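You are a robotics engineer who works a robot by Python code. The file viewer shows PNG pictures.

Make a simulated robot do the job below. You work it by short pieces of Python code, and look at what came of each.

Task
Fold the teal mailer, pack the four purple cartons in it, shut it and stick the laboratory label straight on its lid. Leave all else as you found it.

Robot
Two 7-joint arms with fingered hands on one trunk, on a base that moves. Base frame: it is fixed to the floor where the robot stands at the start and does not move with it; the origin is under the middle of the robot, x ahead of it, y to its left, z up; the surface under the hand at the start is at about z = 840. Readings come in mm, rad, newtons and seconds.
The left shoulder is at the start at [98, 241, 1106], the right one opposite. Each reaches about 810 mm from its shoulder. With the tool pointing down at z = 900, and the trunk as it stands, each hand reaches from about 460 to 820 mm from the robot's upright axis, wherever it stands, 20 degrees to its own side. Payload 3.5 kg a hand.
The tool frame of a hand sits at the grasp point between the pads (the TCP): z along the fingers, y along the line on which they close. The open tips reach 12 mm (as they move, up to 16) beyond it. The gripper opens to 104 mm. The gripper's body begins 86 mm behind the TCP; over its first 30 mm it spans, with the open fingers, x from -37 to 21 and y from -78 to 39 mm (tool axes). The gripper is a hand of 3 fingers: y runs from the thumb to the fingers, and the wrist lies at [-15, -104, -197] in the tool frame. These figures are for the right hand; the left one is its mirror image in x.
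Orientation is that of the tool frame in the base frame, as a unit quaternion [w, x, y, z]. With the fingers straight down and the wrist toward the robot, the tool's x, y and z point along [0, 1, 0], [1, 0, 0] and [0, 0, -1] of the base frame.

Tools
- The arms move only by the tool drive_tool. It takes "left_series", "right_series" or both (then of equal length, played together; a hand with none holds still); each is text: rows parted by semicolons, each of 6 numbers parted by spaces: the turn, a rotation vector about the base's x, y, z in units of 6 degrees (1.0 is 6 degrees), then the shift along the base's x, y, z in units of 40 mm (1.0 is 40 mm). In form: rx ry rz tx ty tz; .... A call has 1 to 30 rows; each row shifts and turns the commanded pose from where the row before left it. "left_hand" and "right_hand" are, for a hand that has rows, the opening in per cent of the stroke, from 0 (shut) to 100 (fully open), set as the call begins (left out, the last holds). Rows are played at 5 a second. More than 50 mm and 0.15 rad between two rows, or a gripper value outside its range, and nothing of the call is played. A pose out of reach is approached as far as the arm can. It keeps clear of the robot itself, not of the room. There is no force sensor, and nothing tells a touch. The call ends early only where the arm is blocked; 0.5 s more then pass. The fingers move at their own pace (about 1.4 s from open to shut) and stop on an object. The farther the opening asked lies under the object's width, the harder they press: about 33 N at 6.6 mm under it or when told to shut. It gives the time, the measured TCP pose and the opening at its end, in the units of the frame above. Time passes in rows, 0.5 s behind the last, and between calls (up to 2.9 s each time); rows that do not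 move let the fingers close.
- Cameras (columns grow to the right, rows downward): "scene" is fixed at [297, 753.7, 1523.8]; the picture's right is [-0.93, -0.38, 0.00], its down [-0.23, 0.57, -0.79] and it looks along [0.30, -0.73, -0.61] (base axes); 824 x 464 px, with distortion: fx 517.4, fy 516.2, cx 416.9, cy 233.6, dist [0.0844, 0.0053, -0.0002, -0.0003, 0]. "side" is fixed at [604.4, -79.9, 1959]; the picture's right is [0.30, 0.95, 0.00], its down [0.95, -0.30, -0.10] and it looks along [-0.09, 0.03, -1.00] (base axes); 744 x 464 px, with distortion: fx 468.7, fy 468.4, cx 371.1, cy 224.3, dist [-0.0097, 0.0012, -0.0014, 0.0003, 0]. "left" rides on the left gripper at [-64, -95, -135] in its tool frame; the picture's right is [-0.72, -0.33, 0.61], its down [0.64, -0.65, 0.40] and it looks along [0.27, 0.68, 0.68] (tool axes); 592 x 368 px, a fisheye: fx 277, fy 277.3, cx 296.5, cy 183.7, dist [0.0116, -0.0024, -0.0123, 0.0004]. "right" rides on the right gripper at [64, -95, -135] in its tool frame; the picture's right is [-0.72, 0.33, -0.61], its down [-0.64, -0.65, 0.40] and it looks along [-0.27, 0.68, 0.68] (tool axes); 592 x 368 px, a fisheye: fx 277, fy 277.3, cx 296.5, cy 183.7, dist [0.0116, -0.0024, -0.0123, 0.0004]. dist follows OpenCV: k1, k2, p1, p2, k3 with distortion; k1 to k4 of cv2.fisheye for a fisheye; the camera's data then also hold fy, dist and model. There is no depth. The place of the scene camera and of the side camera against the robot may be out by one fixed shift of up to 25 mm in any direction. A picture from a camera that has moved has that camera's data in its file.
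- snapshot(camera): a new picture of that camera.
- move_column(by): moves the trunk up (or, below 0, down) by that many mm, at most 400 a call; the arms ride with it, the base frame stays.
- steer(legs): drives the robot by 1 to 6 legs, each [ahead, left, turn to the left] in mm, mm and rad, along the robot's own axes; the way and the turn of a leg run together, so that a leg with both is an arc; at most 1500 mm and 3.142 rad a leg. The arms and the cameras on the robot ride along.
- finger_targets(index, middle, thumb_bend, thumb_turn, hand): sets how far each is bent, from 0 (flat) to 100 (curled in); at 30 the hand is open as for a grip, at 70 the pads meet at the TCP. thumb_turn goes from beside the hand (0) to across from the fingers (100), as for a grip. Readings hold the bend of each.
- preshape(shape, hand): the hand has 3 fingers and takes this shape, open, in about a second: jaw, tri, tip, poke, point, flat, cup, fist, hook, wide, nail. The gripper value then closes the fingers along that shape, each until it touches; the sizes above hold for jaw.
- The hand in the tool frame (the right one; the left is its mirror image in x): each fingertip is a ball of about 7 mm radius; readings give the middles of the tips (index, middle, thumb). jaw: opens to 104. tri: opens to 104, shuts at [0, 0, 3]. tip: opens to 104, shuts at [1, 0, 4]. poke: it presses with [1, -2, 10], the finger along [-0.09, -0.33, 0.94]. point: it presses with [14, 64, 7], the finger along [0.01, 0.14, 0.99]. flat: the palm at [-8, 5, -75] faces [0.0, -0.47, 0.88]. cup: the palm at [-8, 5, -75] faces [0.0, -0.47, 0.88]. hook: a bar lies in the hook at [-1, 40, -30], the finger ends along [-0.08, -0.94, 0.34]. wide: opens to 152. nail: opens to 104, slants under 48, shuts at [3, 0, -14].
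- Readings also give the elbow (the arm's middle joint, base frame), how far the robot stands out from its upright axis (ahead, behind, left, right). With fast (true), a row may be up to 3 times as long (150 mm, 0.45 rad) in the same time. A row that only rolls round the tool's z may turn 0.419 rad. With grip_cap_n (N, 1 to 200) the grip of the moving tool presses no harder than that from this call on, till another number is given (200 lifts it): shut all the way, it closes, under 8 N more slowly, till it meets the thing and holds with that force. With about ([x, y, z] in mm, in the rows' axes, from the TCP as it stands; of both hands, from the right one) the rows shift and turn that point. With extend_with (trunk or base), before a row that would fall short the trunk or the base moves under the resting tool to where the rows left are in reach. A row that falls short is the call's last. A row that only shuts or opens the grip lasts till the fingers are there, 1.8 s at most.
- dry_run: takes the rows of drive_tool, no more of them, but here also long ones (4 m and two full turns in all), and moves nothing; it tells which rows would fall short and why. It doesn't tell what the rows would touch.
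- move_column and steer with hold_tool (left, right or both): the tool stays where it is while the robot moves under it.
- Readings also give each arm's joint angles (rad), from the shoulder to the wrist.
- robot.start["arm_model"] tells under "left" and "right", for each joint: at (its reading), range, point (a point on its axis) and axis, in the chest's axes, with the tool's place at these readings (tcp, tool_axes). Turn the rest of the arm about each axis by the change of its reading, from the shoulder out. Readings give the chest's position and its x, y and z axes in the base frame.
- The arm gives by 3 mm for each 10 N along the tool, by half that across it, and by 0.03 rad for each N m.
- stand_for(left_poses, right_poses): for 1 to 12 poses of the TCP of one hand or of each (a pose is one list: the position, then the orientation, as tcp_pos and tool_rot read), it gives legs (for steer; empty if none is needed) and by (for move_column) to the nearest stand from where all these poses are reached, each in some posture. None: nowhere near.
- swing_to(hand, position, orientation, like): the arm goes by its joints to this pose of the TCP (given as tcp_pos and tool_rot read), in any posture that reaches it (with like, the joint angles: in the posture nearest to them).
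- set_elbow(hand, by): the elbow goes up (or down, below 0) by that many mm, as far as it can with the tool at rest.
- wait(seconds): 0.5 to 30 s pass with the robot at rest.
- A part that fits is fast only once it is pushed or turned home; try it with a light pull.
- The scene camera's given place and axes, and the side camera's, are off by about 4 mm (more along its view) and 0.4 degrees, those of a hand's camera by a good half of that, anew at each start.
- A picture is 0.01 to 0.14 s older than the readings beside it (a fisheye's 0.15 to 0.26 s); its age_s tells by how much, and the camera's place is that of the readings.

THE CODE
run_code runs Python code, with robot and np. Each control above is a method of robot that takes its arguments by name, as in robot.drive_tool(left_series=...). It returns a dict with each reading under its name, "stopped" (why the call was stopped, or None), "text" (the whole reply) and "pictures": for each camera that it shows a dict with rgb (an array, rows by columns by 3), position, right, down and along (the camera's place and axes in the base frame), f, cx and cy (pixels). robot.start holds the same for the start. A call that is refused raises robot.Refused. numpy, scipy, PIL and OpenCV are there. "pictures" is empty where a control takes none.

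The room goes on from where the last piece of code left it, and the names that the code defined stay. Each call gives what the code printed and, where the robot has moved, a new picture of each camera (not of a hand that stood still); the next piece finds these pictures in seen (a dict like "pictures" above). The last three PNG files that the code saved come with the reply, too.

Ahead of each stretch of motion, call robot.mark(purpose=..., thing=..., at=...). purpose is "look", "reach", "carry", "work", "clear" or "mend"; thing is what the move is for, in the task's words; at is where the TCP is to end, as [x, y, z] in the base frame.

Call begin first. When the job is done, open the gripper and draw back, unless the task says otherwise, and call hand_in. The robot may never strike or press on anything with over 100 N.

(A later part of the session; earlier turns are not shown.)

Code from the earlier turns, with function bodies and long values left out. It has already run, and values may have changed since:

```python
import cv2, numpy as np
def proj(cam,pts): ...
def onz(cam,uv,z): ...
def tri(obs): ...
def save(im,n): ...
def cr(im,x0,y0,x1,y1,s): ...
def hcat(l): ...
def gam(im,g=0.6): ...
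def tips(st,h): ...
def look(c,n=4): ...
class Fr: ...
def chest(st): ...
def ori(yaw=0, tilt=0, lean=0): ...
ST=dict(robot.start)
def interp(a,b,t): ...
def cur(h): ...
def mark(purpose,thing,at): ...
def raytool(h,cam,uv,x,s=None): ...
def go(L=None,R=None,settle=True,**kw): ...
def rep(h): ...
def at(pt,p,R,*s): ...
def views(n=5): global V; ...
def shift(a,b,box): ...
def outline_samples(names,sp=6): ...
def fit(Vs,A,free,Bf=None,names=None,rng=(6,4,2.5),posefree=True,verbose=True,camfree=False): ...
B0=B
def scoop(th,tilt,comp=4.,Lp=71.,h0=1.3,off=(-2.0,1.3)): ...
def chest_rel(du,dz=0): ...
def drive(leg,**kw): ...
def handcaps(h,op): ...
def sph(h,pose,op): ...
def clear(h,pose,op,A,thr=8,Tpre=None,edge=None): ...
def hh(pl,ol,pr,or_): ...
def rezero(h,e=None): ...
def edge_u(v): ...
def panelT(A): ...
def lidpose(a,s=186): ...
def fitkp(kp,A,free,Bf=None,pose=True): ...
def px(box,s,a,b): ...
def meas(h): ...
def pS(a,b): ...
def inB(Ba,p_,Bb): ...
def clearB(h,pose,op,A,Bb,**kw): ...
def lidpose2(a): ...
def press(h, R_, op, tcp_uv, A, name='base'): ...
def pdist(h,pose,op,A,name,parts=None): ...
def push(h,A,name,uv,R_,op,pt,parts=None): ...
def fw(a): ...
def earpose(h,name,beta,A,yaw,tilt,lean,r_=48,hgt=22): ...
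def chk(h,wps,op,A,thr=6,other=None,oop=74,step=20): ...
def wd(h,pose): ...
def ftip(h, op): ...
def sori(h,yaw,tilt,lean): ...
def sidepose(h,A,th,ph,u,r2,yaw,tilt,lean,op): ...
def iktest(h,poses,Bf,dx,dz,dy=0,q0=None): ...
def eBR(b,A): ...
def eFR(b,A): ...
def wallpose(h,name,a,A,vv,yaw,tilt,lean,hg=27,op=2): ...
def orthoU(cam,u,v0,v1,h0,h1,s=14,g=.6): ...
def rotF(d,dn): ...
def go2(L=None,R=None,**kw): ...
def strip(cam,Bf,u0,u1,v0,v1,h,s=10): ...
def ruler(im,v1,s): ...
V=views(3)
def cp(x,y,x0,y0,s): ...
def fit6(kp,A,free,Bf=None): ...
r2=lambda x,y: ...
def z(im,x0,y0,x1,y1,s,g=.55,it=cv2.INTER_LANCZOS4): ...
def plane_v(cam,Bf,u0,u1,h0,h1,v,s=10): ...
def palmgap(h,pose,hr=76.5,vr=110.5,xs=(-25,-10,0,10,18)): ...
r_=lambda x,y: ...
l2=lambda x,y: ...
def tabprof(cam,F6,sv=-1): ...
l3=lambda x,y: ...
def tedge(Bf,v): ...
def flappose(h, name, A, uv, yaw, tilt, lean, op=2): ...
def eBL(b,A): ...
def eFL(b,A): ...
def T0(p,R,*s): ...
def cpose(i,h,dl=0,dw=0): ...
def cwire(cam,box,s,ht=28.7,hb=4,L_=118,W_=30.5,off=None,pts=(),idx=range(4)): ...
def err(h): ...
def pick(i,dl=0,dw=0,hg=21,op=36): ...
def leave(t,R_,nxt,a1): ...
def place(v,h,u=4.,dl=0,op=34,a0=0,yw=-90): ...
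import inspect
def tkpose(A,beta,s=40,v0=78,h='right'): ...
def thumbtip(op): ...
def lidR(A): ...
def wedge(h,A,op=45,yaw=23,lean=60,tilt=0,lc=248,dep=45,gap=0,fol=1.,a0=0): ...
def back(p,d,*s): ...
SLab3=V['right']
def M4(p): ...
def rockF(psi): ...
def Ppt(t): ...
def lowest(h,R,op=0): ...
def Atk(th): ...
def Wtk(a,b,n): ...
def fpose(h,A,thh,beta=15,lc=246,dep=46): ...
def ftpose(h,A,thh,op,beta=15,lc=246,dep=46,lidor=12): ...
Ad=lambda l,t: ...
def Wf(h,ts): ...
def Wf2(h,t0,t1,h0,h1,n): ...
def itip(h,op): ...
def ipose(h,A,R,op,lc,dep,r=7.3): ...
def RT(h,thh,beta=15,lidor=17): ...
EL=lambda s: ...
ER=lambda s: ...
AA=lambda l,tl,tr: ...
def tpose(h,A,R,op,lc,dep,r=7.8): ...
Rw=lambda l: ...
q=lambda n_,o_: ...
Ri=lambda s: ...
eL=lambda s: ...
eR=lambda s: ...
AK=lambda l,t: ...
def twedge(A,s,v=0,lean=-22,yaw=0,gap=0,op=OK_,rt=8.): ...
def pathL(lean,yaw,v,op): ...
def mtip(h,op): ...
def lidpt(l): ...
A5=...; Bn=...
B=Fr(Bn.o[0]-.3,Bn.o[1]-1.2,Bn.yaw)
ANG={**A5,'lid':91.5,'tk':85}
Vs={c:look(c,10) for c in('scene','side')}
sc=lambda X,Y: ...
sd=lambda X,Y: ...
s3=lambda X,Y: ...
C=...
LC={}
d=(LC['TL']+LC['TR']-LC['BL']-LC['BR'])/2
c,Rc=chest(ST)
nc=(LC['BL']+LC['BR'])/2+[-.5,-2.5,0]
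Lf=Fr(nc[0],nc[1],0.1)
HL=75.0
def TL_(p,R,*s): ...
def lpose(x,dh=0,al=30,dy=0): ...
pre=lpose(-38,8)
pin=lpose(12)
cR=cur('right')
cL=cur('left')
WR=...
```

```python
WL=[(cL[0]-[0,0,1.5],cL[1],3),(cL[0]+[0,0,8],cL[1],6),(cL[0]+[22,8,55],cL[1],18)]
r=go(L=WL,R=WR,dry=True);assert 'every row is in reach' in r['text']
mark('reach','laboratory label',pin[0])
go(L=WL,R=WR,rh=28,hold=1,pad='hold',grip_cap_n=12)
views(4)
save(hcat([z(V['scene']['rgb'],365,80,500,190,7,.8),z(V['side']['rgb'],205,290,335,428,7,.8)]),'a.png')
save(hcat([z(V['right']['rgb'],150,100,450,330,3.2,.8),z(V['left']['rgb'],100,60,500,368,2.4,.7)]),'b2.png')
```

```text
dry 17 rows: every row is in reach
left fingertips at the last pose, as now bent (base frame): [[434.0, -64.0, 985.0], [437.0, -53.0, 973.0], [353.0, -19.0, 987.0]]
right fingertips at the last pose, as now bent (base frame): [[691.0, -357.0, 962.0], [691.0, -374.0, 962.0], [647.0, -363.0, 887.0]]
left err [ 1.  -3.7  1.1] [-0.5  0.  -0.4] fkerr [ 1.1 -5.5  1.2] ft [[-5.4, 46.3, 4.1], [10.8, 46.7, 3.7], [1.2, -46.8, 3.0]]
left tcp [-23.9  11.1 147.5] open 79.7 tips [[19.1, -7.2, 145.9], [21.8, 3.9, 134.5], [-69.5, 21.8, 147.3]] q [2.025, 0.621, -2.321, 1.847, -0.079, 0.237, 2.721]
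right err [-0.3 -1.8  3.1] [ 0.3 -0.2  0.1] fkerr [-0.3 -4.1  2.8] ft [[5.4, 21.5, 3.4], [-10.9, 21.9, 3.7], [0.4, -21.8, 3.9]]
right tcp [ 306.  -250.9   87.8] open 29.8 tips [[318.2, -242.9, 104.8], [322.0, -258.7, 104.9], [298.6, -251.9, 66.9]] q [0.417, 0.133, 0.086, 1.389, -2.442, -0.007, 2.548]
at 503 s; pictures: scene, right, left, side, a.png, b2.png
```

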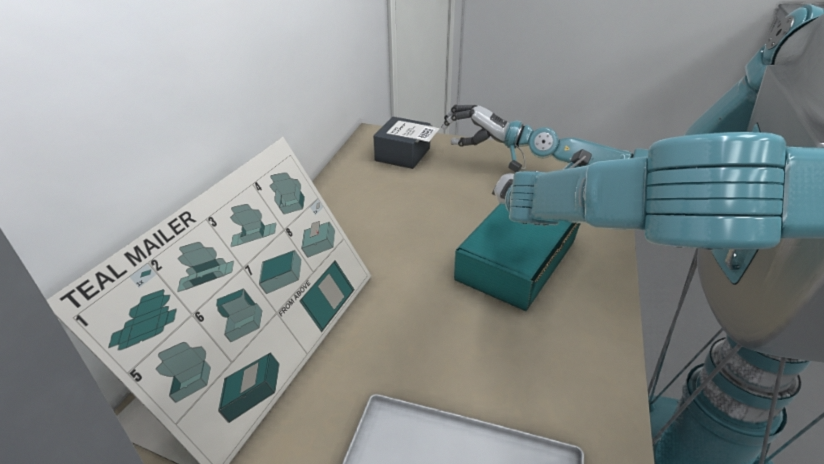

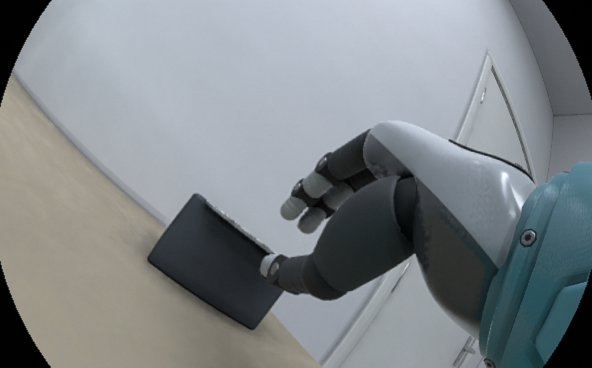

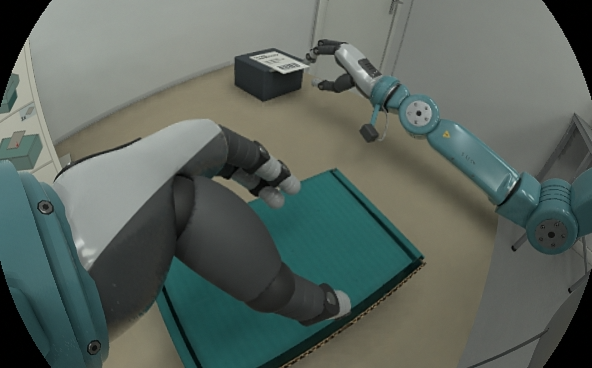

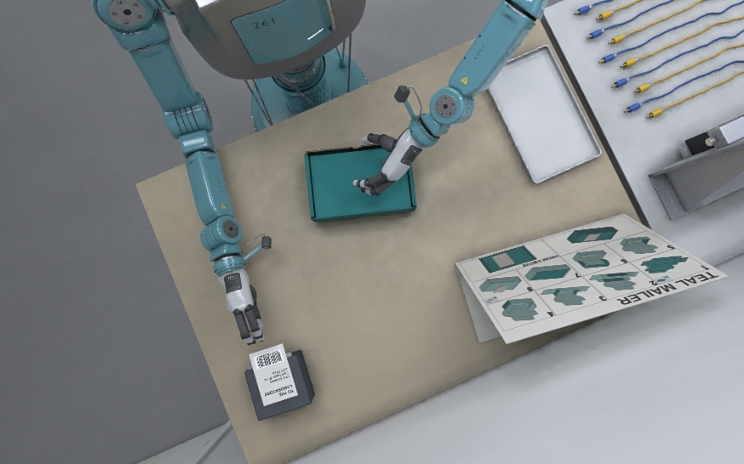

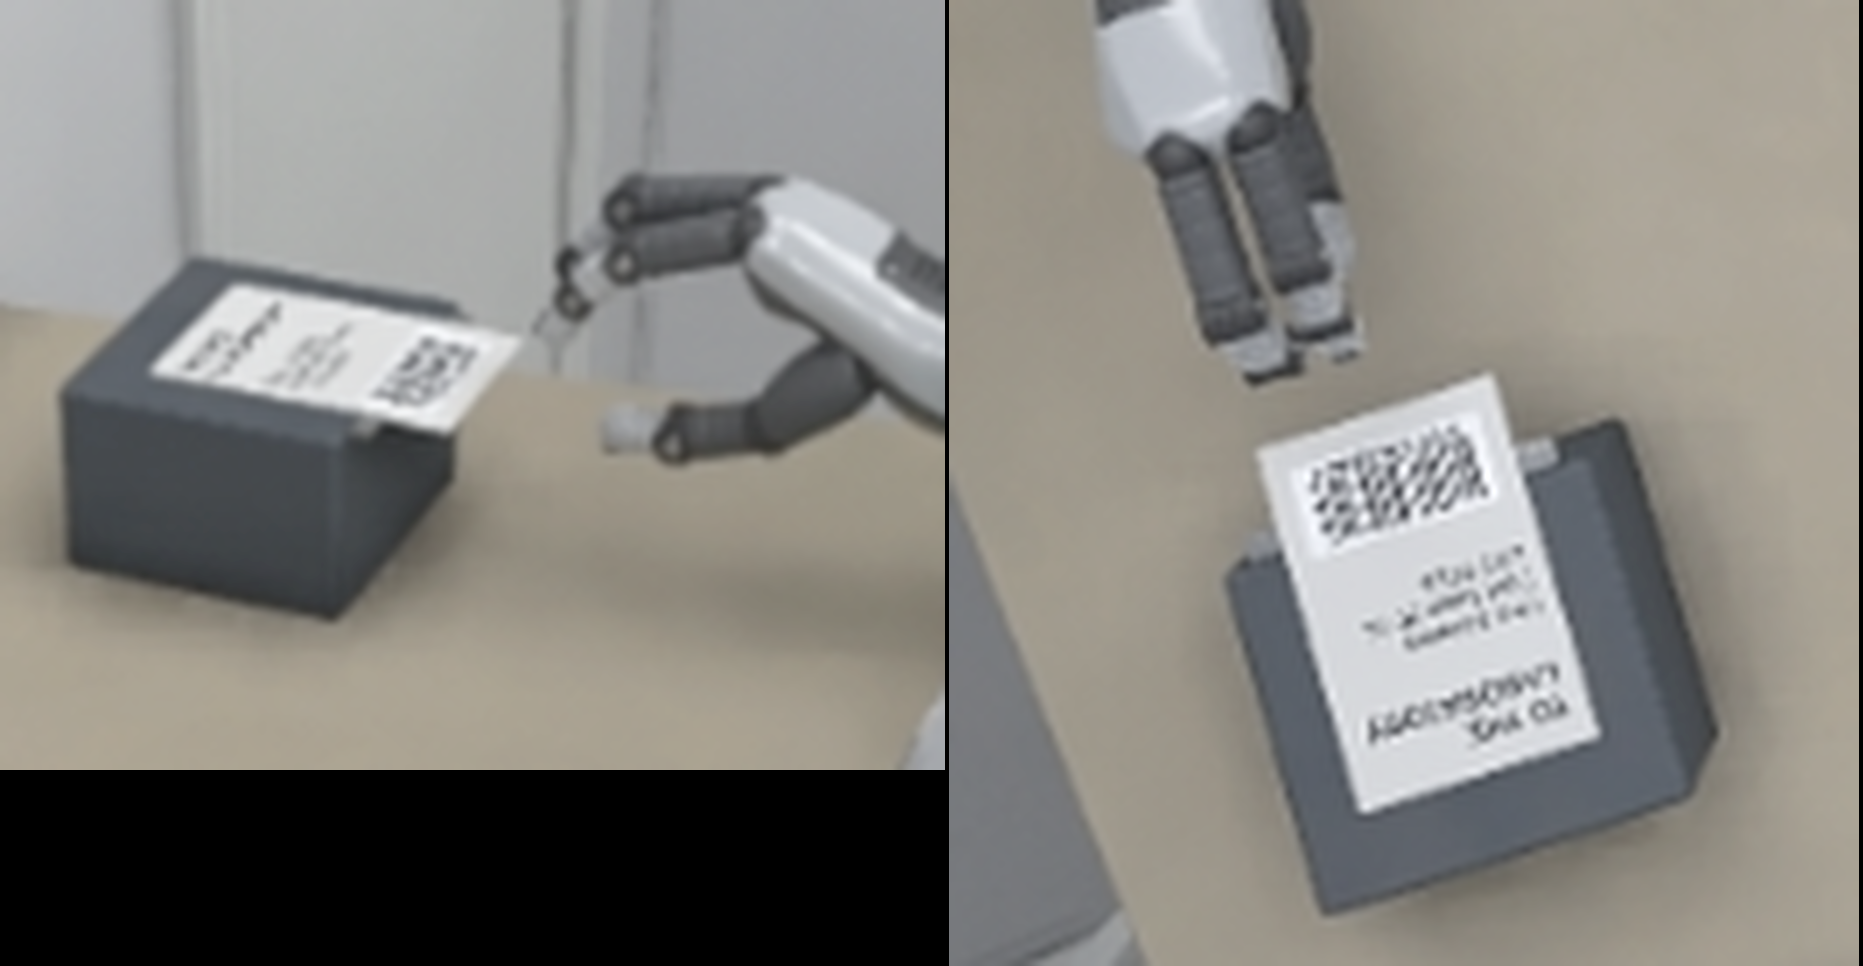

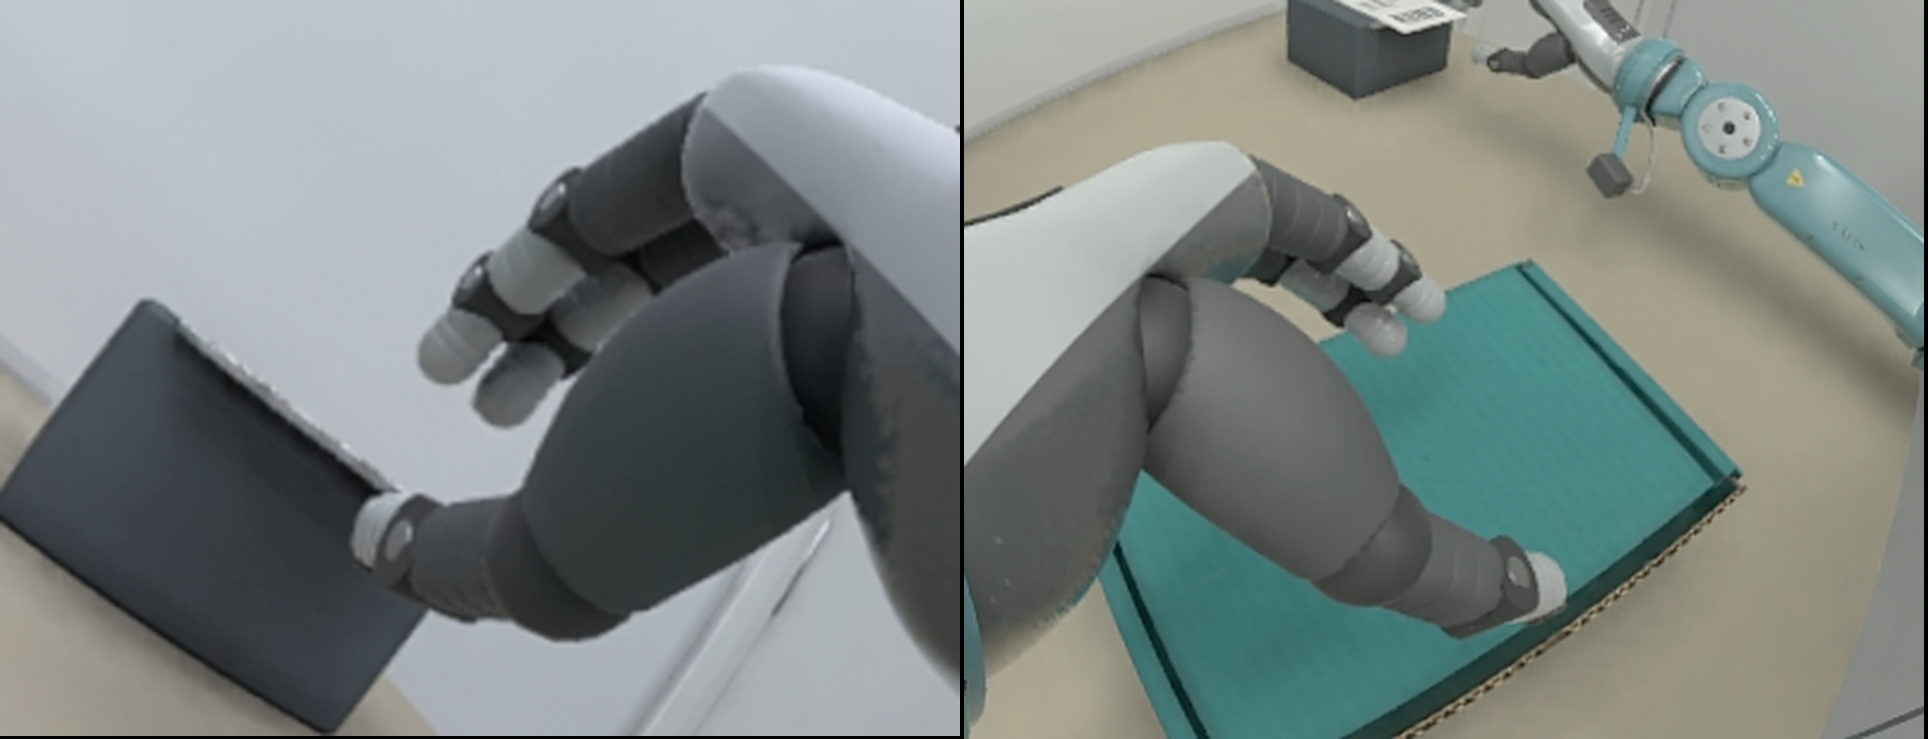

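```python
def poly(cam,box,s,lines,pts=(),g=.8):
    im=gam(cr(cam['rgb'],*box,s),g).copy()
    for l in lines:
        q=np.concatenate([np.linspace(l[i],l[i+1],8) for i in range(len(l)-1)]);uv=(proj(cam,q)-box[:2]+.5)*s-.5
        cv2.polylines(im,[(uv*16).astype(np.int32)],False,(255,230,0),1,cv2.LINE_AA,4)
    for p_ in pts:
        uv=(proj(cam,p_)-box[:2]+.5)*s;cv2.circle(im,tuple(uv.astype(int)),int(7*cam['f']/np.linalg.norm(p_-cam['position'])*s),(255,0,0),1,cv2.LINE_AA)
    return im
lab=[Lf.w(np.array(x)) for x in([0,38,HL],[0,-38,HL],[115,-38,HL],[115,38,HL],[0,38,HL])]
dsp=[Lf.w(np.array(x)) for x in([35,58,73],[35,-58,73],[35,-58,0],[35,58,0],[35,58,73])]
tp_=tips(ST,'right');print(Lf.l(tp_).round(1))
save(hcat([poly(V['scene'],(365,80,500,190),7,[lab,dsp],tp_),poly(V['side'],(205,290,335,428),7,[lab,dsp],tp_)]),'a.png')
save(hcat([poly(V['right'],(130,150,350,345),4.5,[lab,dsp],tp_),poly(V['left'],(220,25,380,115),5.5,[lab,dsp],tp_)]),'b2.png')
print(Lf.l(V['right']['position']))
```

```text
[[-27.9   5.7 104.8]
 [-27.4 -10.6 104.9]
 [-48.9   0.8  66.9]]
[-205.93005621   64.38712962   72.66478876]
at 503 s; pictures: a.png, b2.png
```

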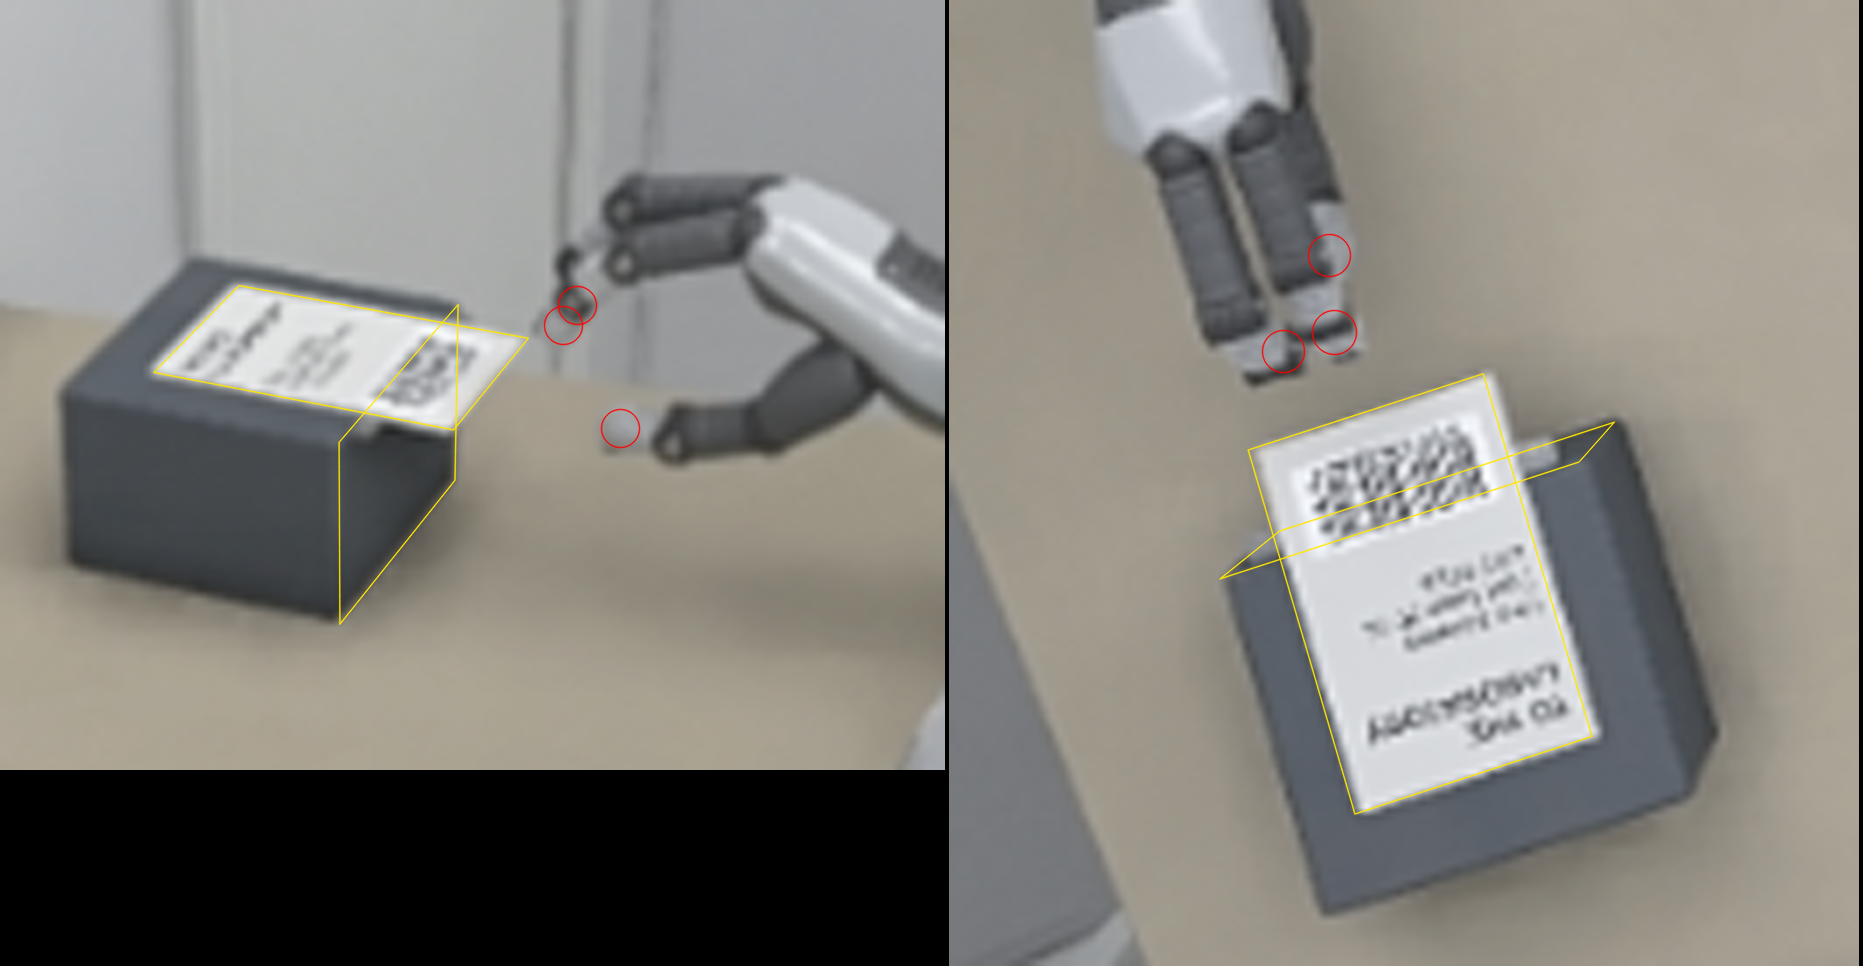

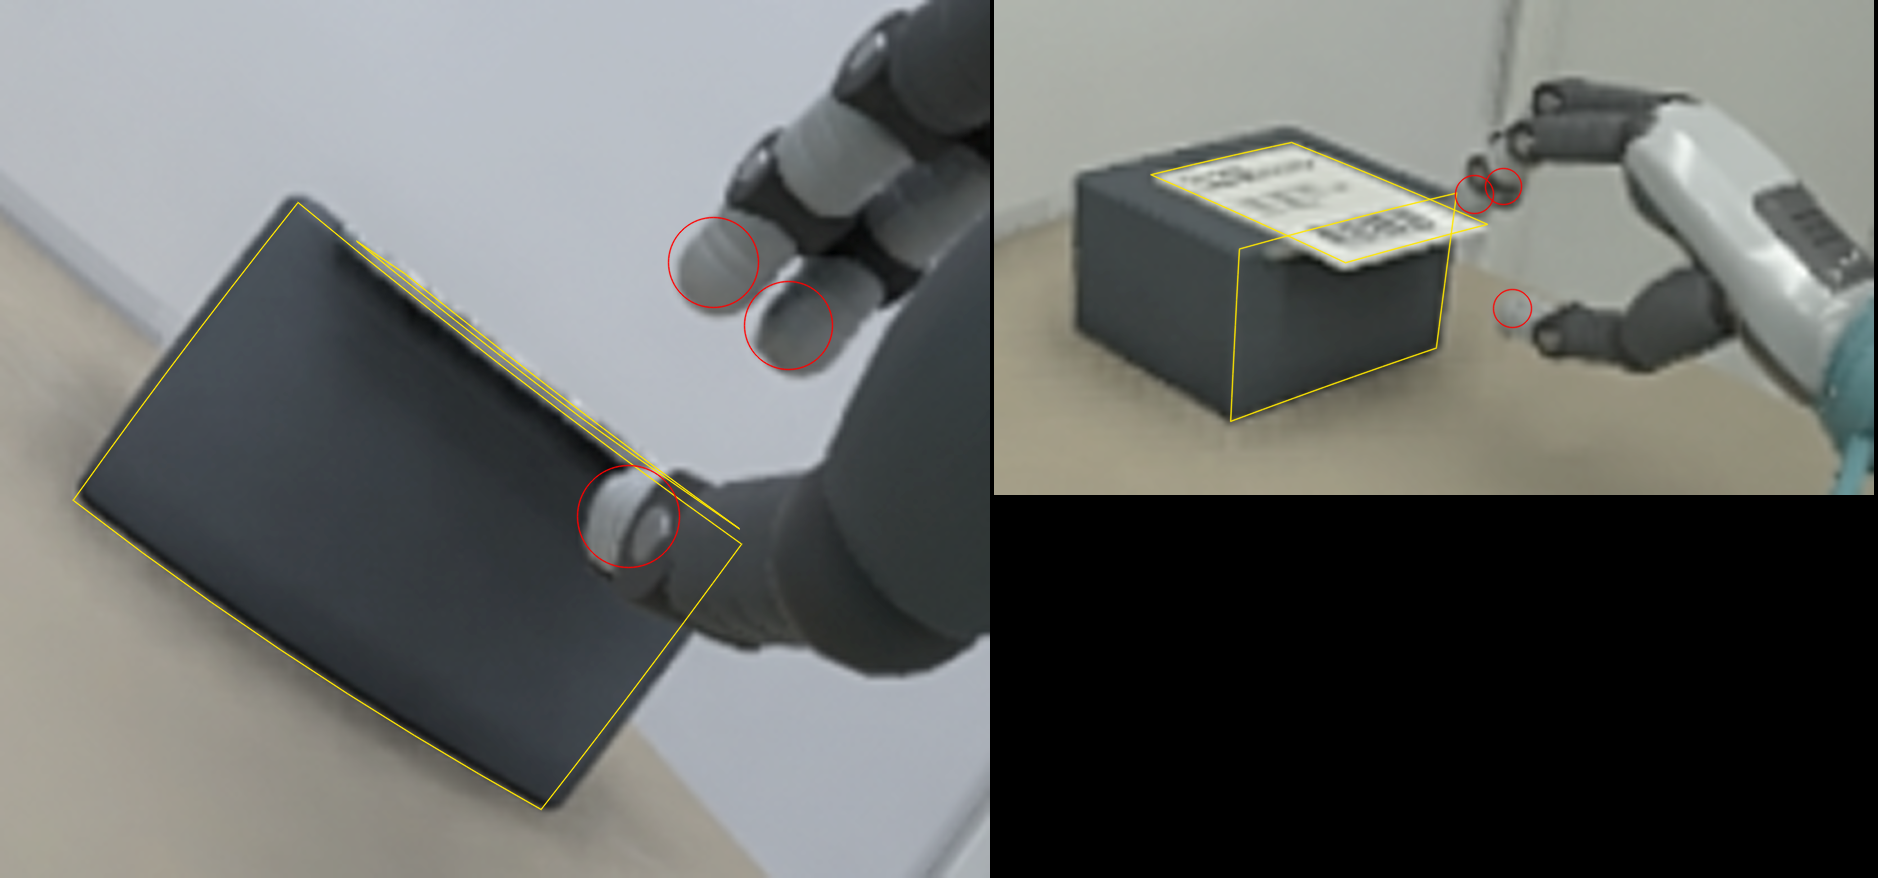

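```python
e=err('right');HL=75.3
P1=lpose(-12,0);pin=lpose(13)
go(R=[(P1[0]-e,P1[1],16),(pin[0]-e,pin[1],10)],hold=1,quiet=True)
print(Lf.l(tips(ST,'right')).round(1))
assert Lf.l(tips(ST,'right'))[2,0]>-3
c=cur('right');go(R=[c,c,c],rh=0,hold=0,grip_cap_n=12)
views(3);tp_=tips(ST,'right');print(Lf.l(tp_).round(1))
save(hcat([poly(V['scene'],(365,80,500,190),7,[lab],tp_),poly(V['side'],(205,290,335,428),7,[lab],tp_)]),'a.png')
save(hcat([poly(V['right'],(130,130,380,345),4,[],tp_),poly(V['left'],(220,25,380,115),5.5,[],())]),'b2.png')
```

```text
[[ 25.5   5.3  93.8]
 [ 26.  -11.   93.9]
 [  4.5   0.5  55.9]]
right err [ 0.2 -2.9  4.6] [ 0.3 -0.4 -0.1] fkerr [ 0.9 -3.1  5.3] ft [[5.0, 6.5, 3.1], [-11.1, 6.0, 4.4], [-0.3, -5.8, 2.4]]
right tcp [ 356.7 -239.8   78.4] open 2.9 tips [[361.4, -233.7, 82.5], [365.6, -249.3, 81.4], [356.0, -240.2, 72.2]] q [0.639, 0.278, -0.204, 1.033, -2.173, -0.236, 2.513]
[[ 16.3   5.8  82.5]
 [ 17.2 -10.3  81.4]
 [  9.6   0.6  72.2]]
at 507 s; pictures: scene, right, side, a.png, b2.png
```

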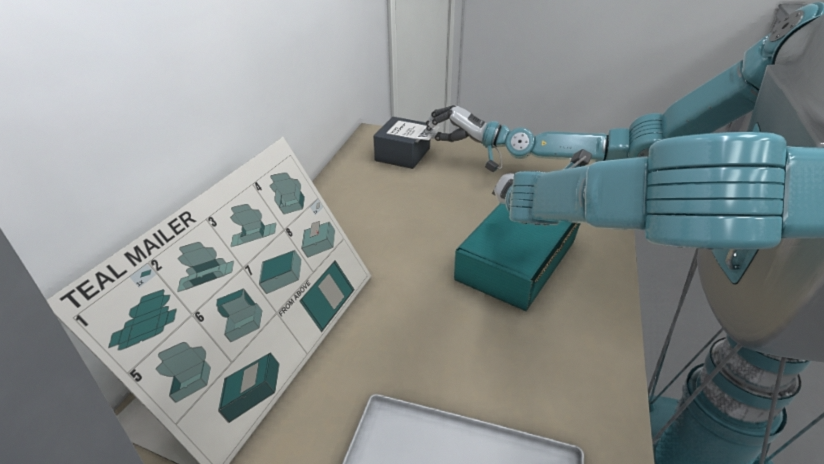

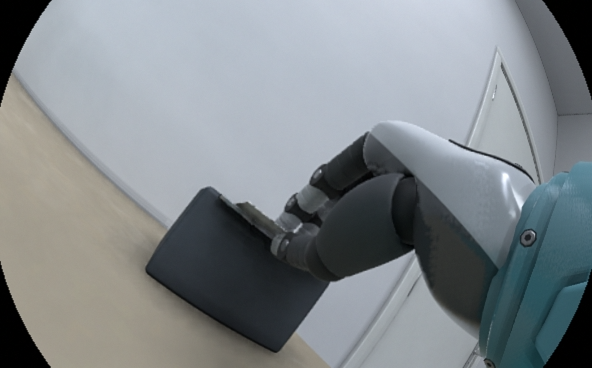

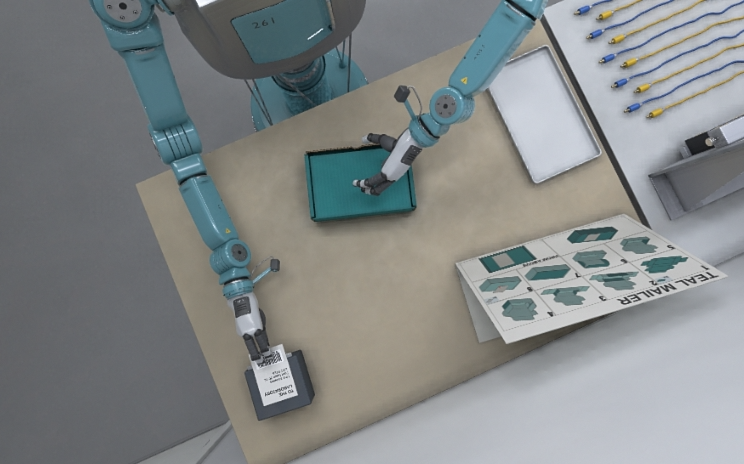

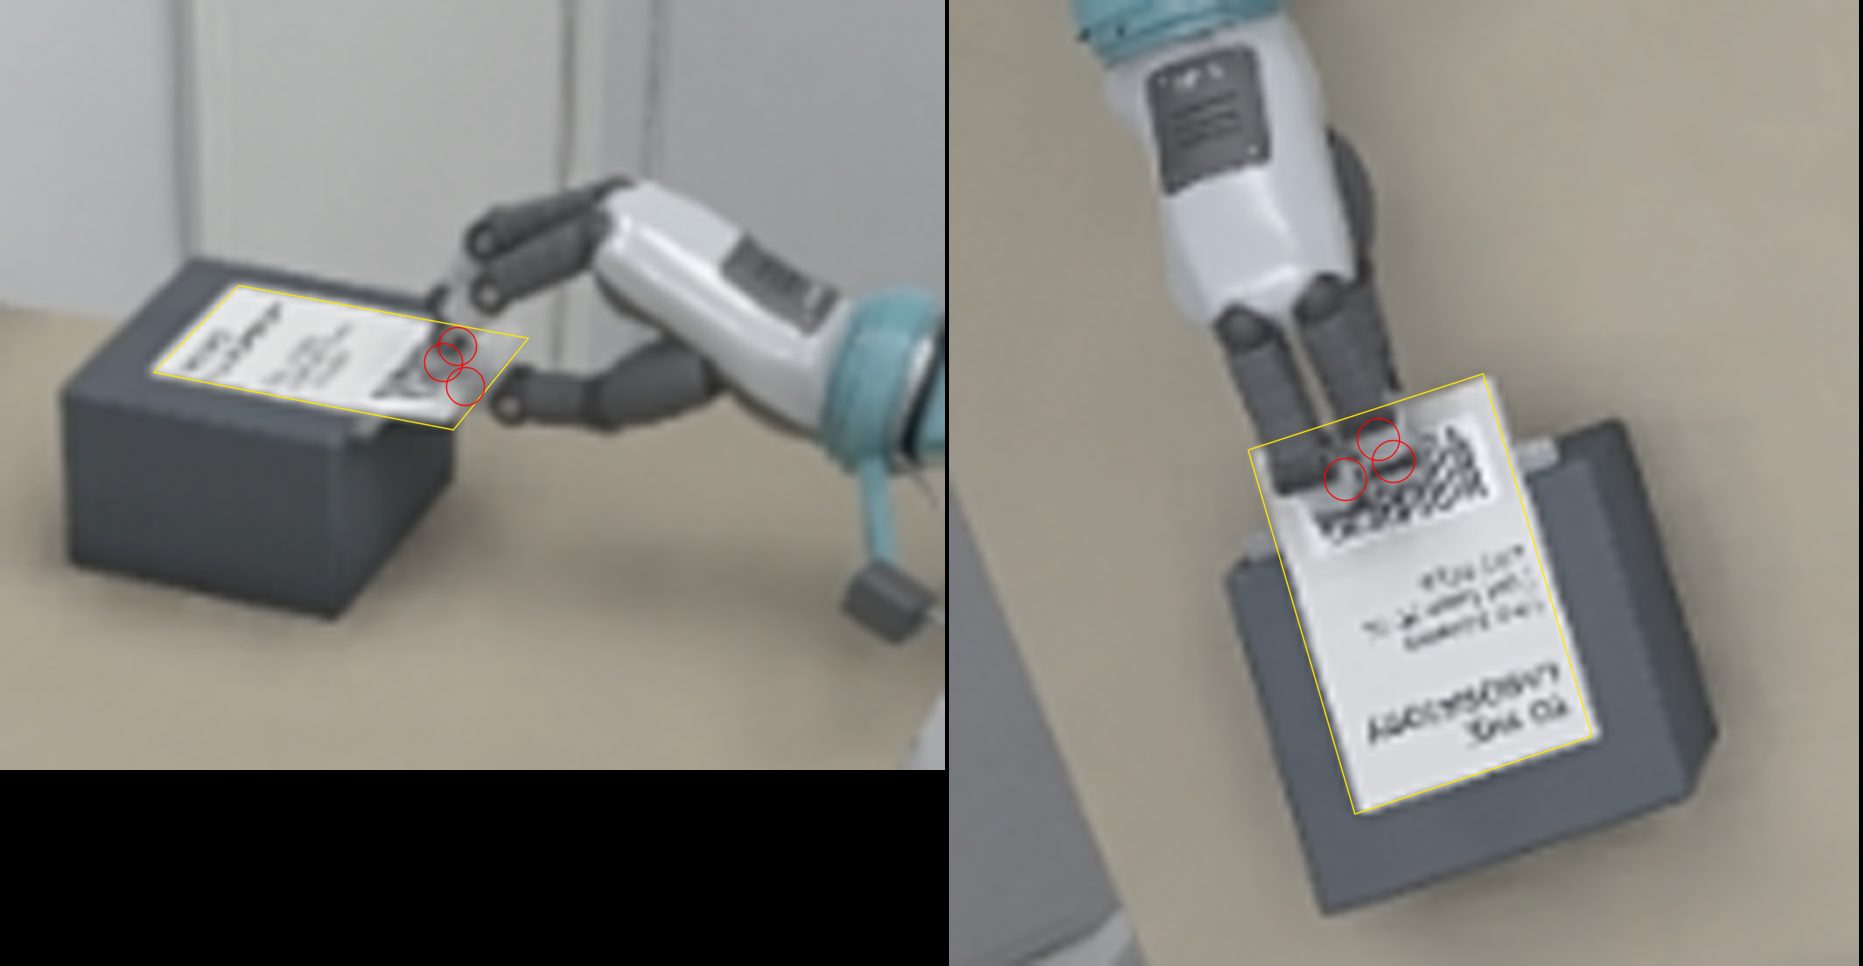

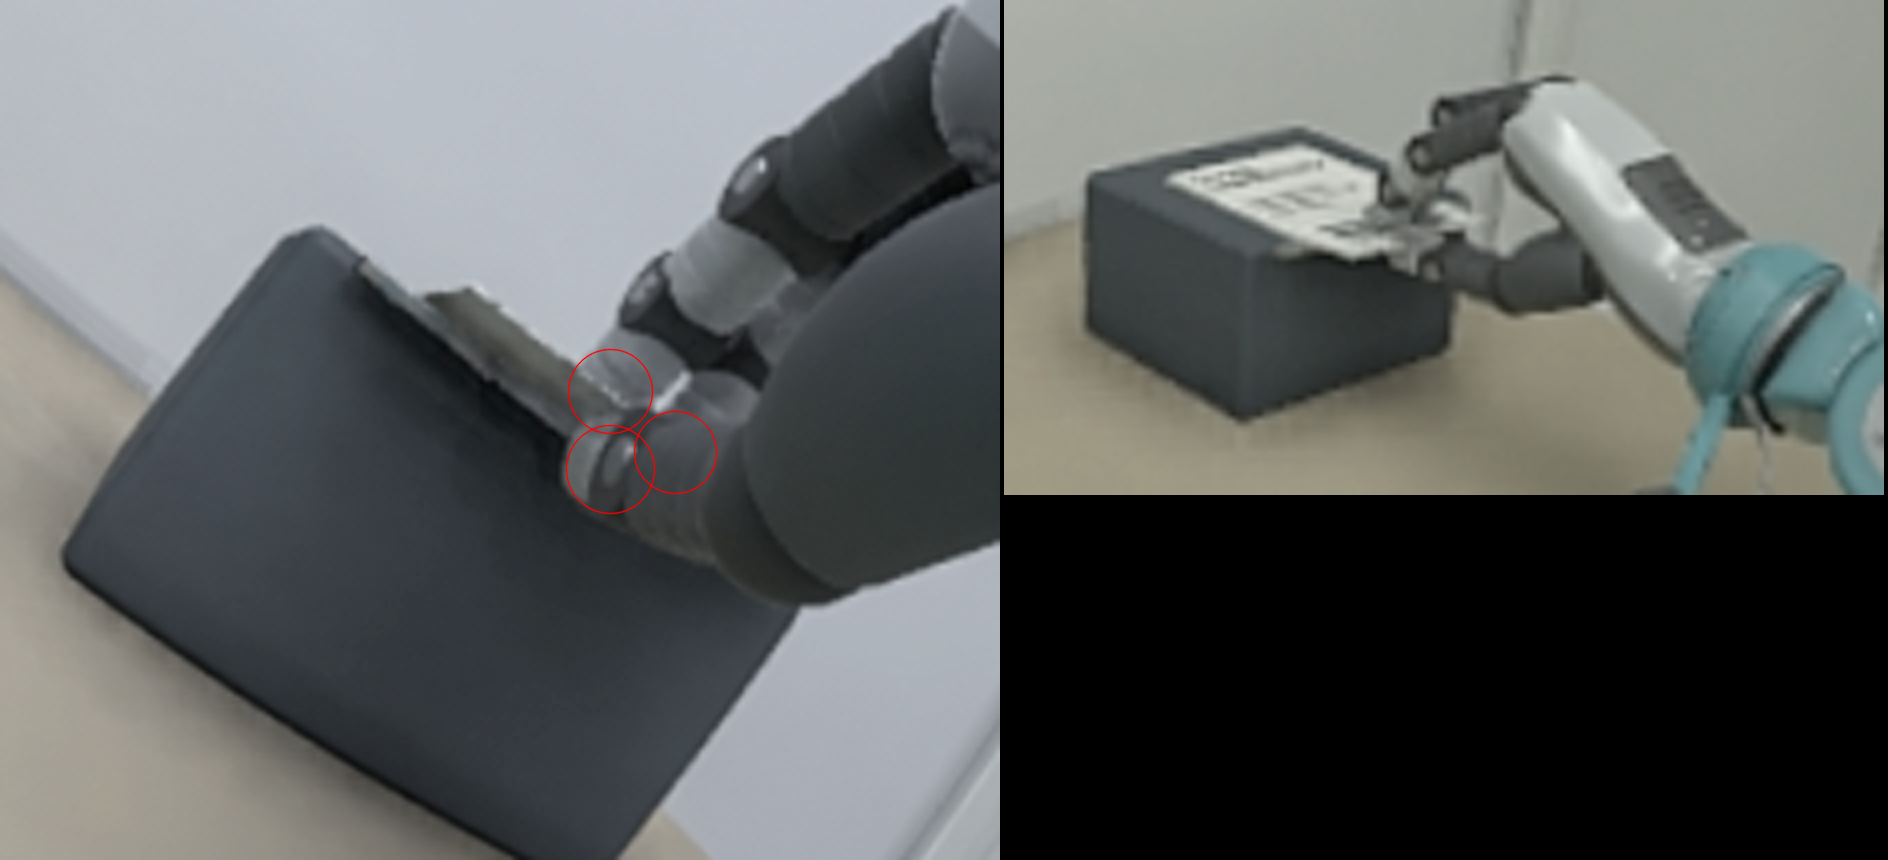

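```python
c=cur('right');ex=B.R.T@Lf.R[:,0]
pe=lambda L_:c[0]+ex*.27*(L_-14)+np.array([0,0,.68*L_-3])
mark('work','laboratory label',pe(115))
go(R=[(pe(25),c[1],6),(pe(58),c[1],8)],hold=0)
views(3);tp_=tips(ST,'right');print(Lf.l(tp_).round(1))
save(hcat([poly(V['scene'],(365,70,500,180),7,[lab],()),poly(V['side'],(205,290,335,428),7,[lab],())]),'a.png')
save(hcat([poly(V['right'],(100,130,380,368),3.6,[],()),poly(V['left'],(220,10,380,115),5.5,[],())]),'b2.png')
```

```text
right err [ 2.  -2.3  1.1] [ 0.4 -0.2 -0. ] fkerr [ 0.2 -2.8  0. ] ft [[5.1, 5.5, 3.0], [-10.7, 5.6, 3.5], [0.2, -5.2, 2.5]]
right tcp [ 370.2 -236.8  111.3] open 1.3 tips [[374.3, -230.7, 114.6], [378.0, -246.1, 114.4], [369.7, -236.6, 105.5]] q [0.665, 0.209, -0.054, 1.094, -2.152, -0.087, 2.36]
[[ 29.5   6.1 114.6]
 [ 30.   -9.7 114.4]
 [ 23.8   1.2 105.5]]
at 509 s; pictures: scene, right, side, a.png, b2.png
```

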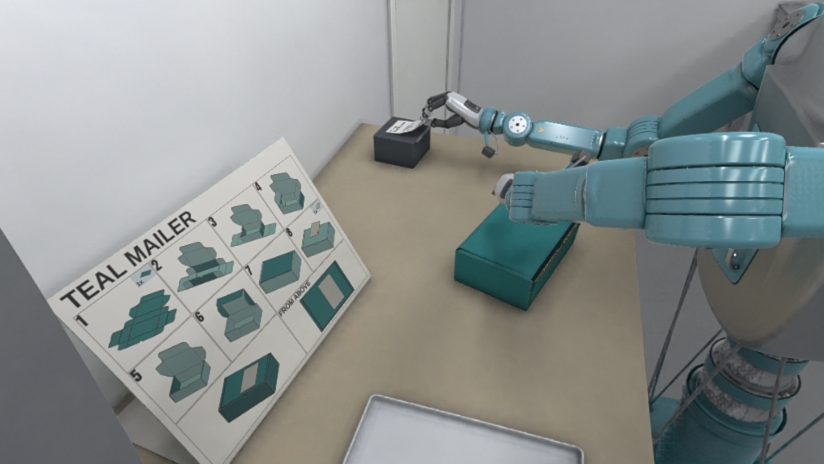

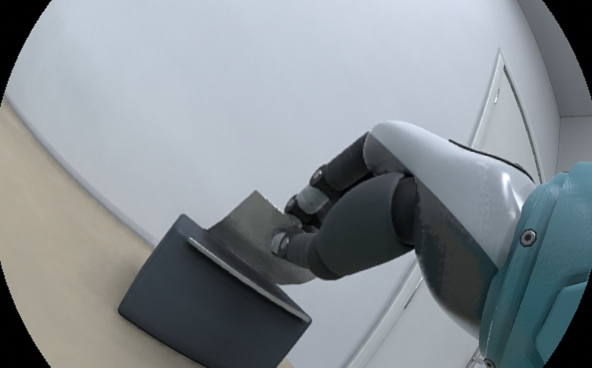

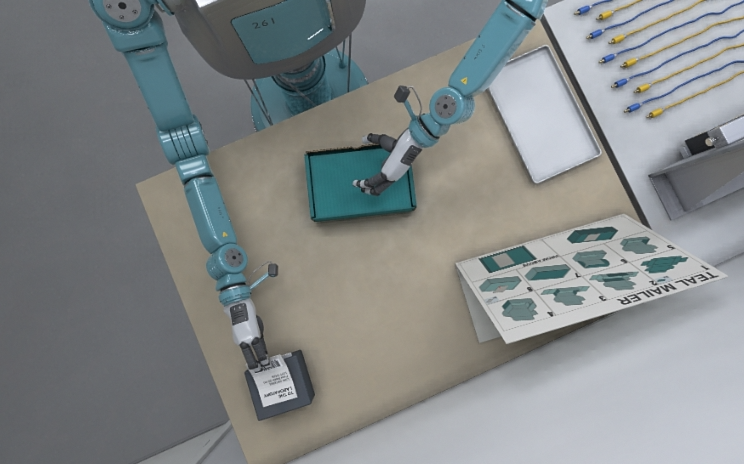

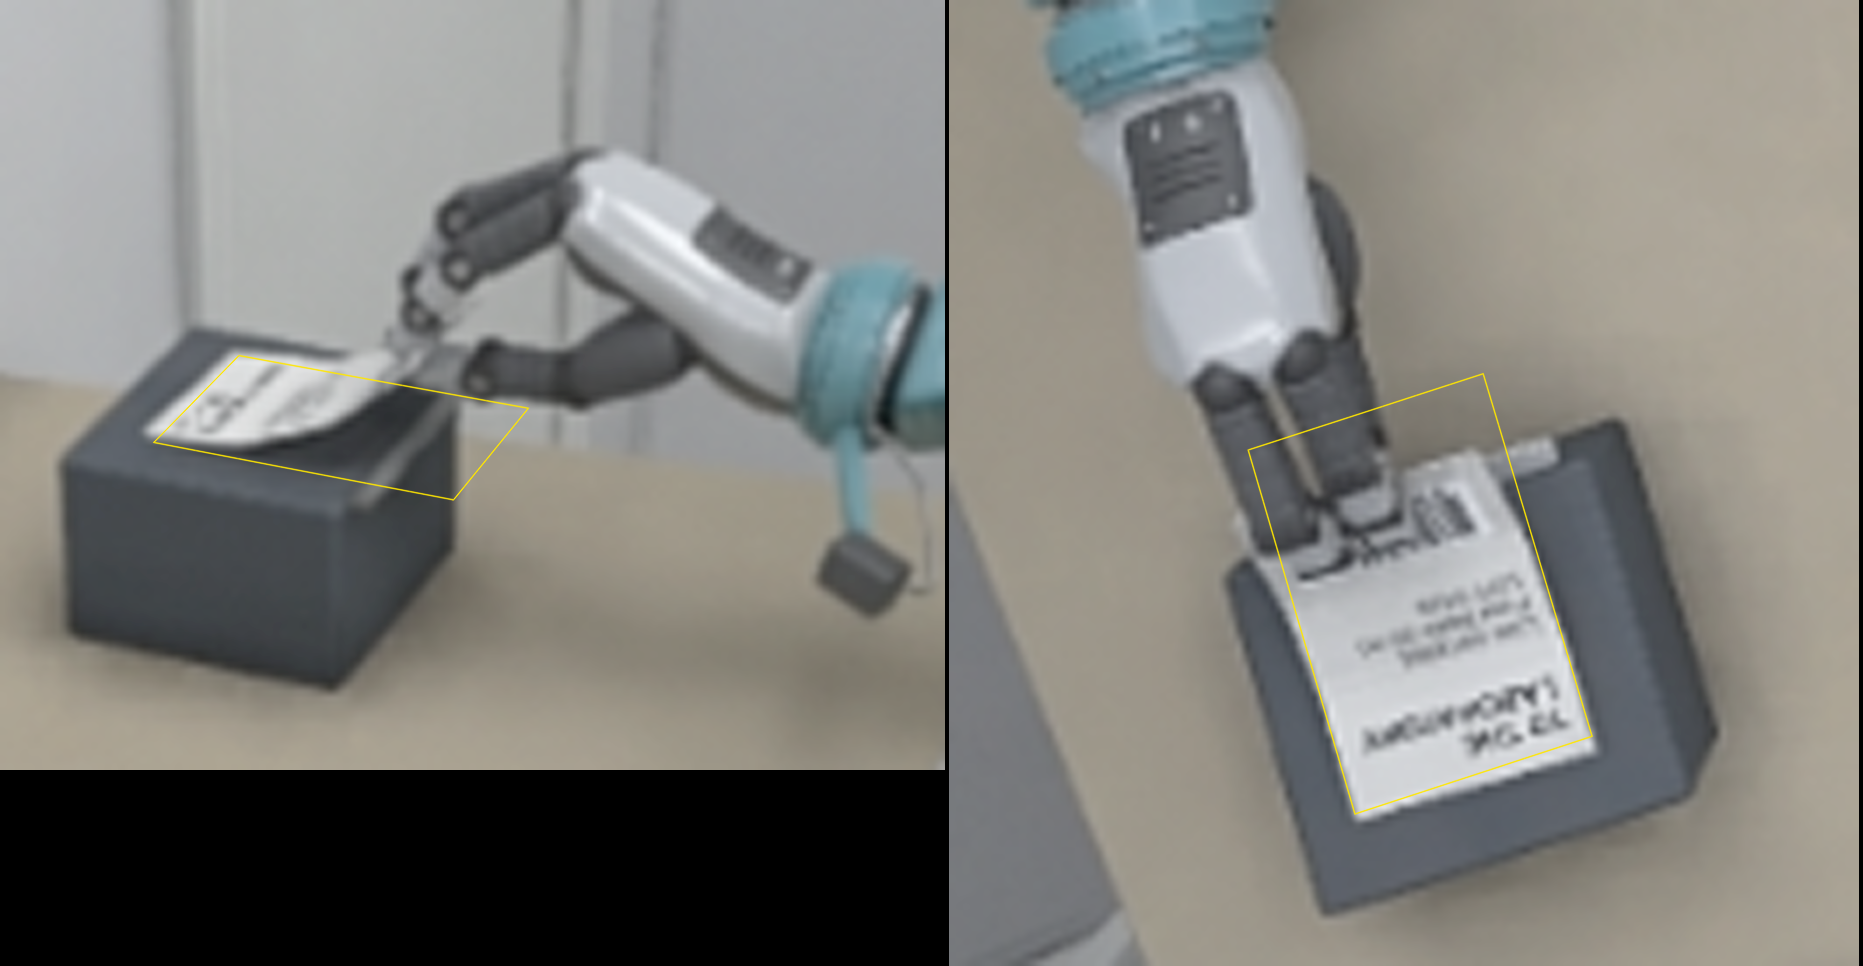

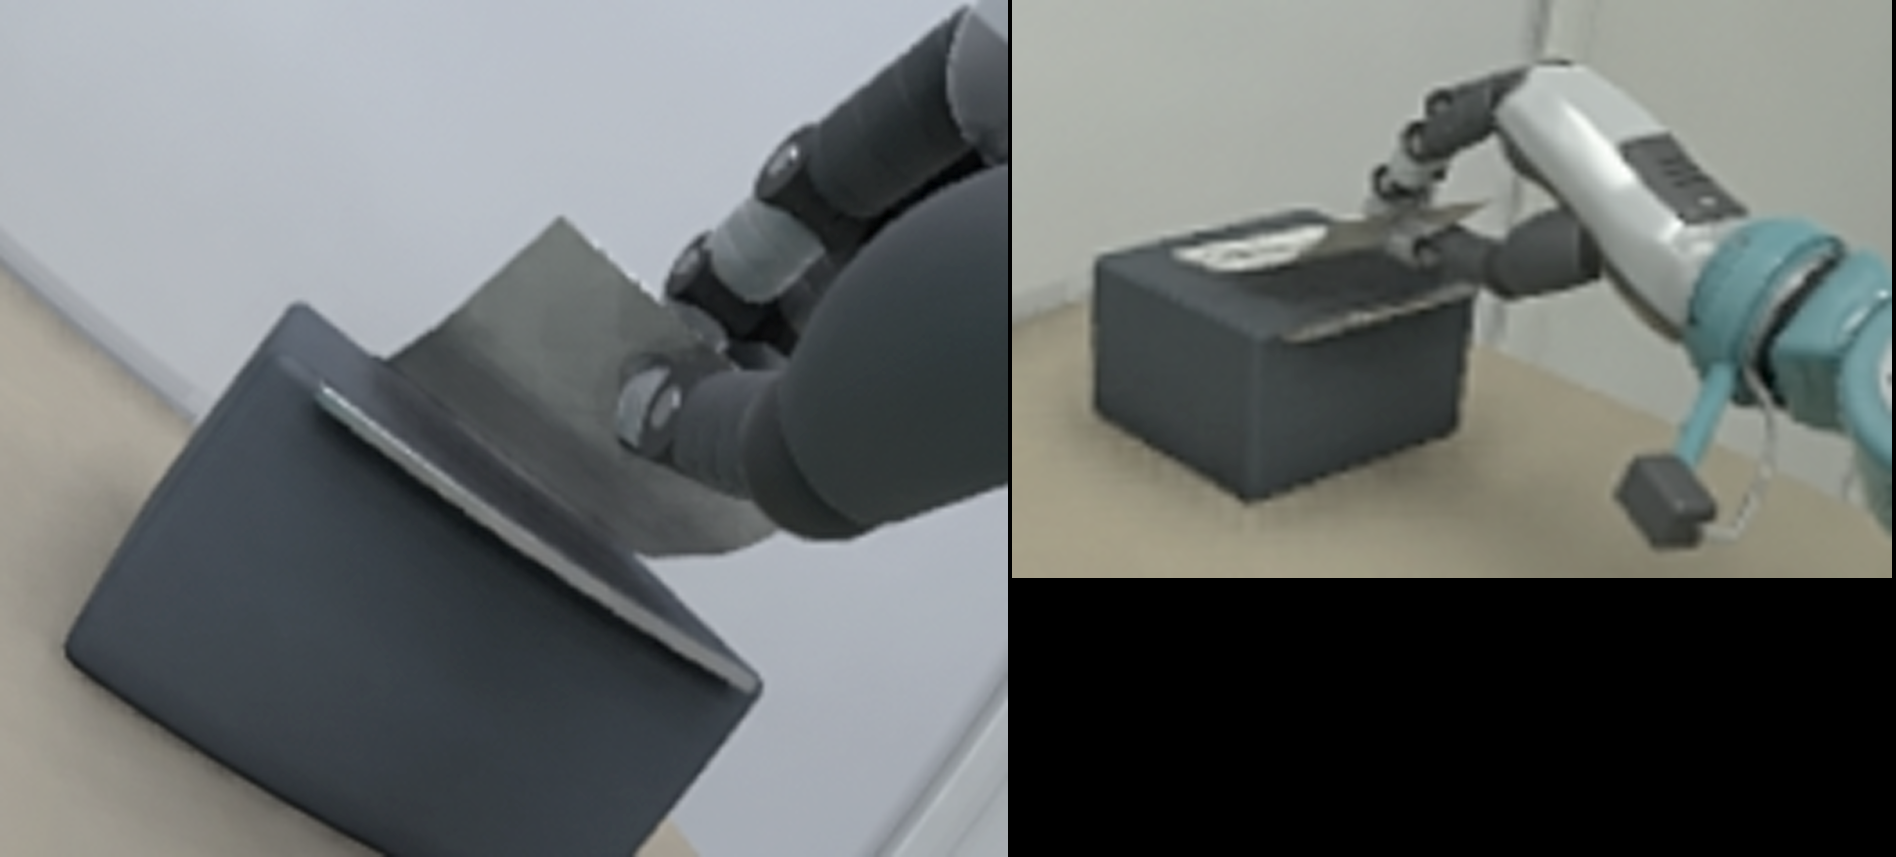

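```python
c=cur('right')
W=[(c[0]+[0,0,36],c[1],12),(c[0]-ex*25+[0,0,78],c[1],18),(c[0]-ex*95+[0,22,95],c[1],28)]
r=go(R=W,dry=True);assert 'every row is in reach' in r['text']
mark('carry','laboratory label',[-40,0,110])
go(R=W,hold=0)
views(3);tp_=tips(ST,'right');print(Lf.l(tp_).round(1))
save(hcat([poly(V['scene'],(370,40,530,180),6,[],tp_),poly(V['side'],(180,240,335,428),5,[],tp_)]),'a.png')
save(hcat([poly(V['right'],(100,130,380,368),3.6,[],()),poly(V['left'],(220,0,420,125),4.5,[],())]),'b2.png')
```

```text
dry 9 rows: every row is in reach
right fingertips at the last pose, as now bent (base frame): [[644.0, -335.0, 1051.0], [644.0, -351.0, 1050.0], [639.0, -340.0, 1042.0]]
right err [ 1.3 -1.4  4. ] [ 0.3 -0.3 -0. ] fkerr [ 1.2 -2.1  3.2] ft [[5.1, 5.5, 3.0], [-10.7, 5.6, 3.5], [0.2, -5.2, 2.5]]
right tcp [ 276.4 -233.3  209.2] open 1.4 tips [[280.6, -227.2, 212.5], [284.3, -242.6, 212.3], [276.0, -233.2, 203.4]] q [0.478, -0.134, 0.278, 1.82, -2.852, 0.476, 2.683]
[[-61.5  28.6 212.5]
 [-61.1  12.8 212.3]
 [-67.3  23.8 203.4]]
at 512 s; pictures: scene, right, side, a.png, b2.png
```

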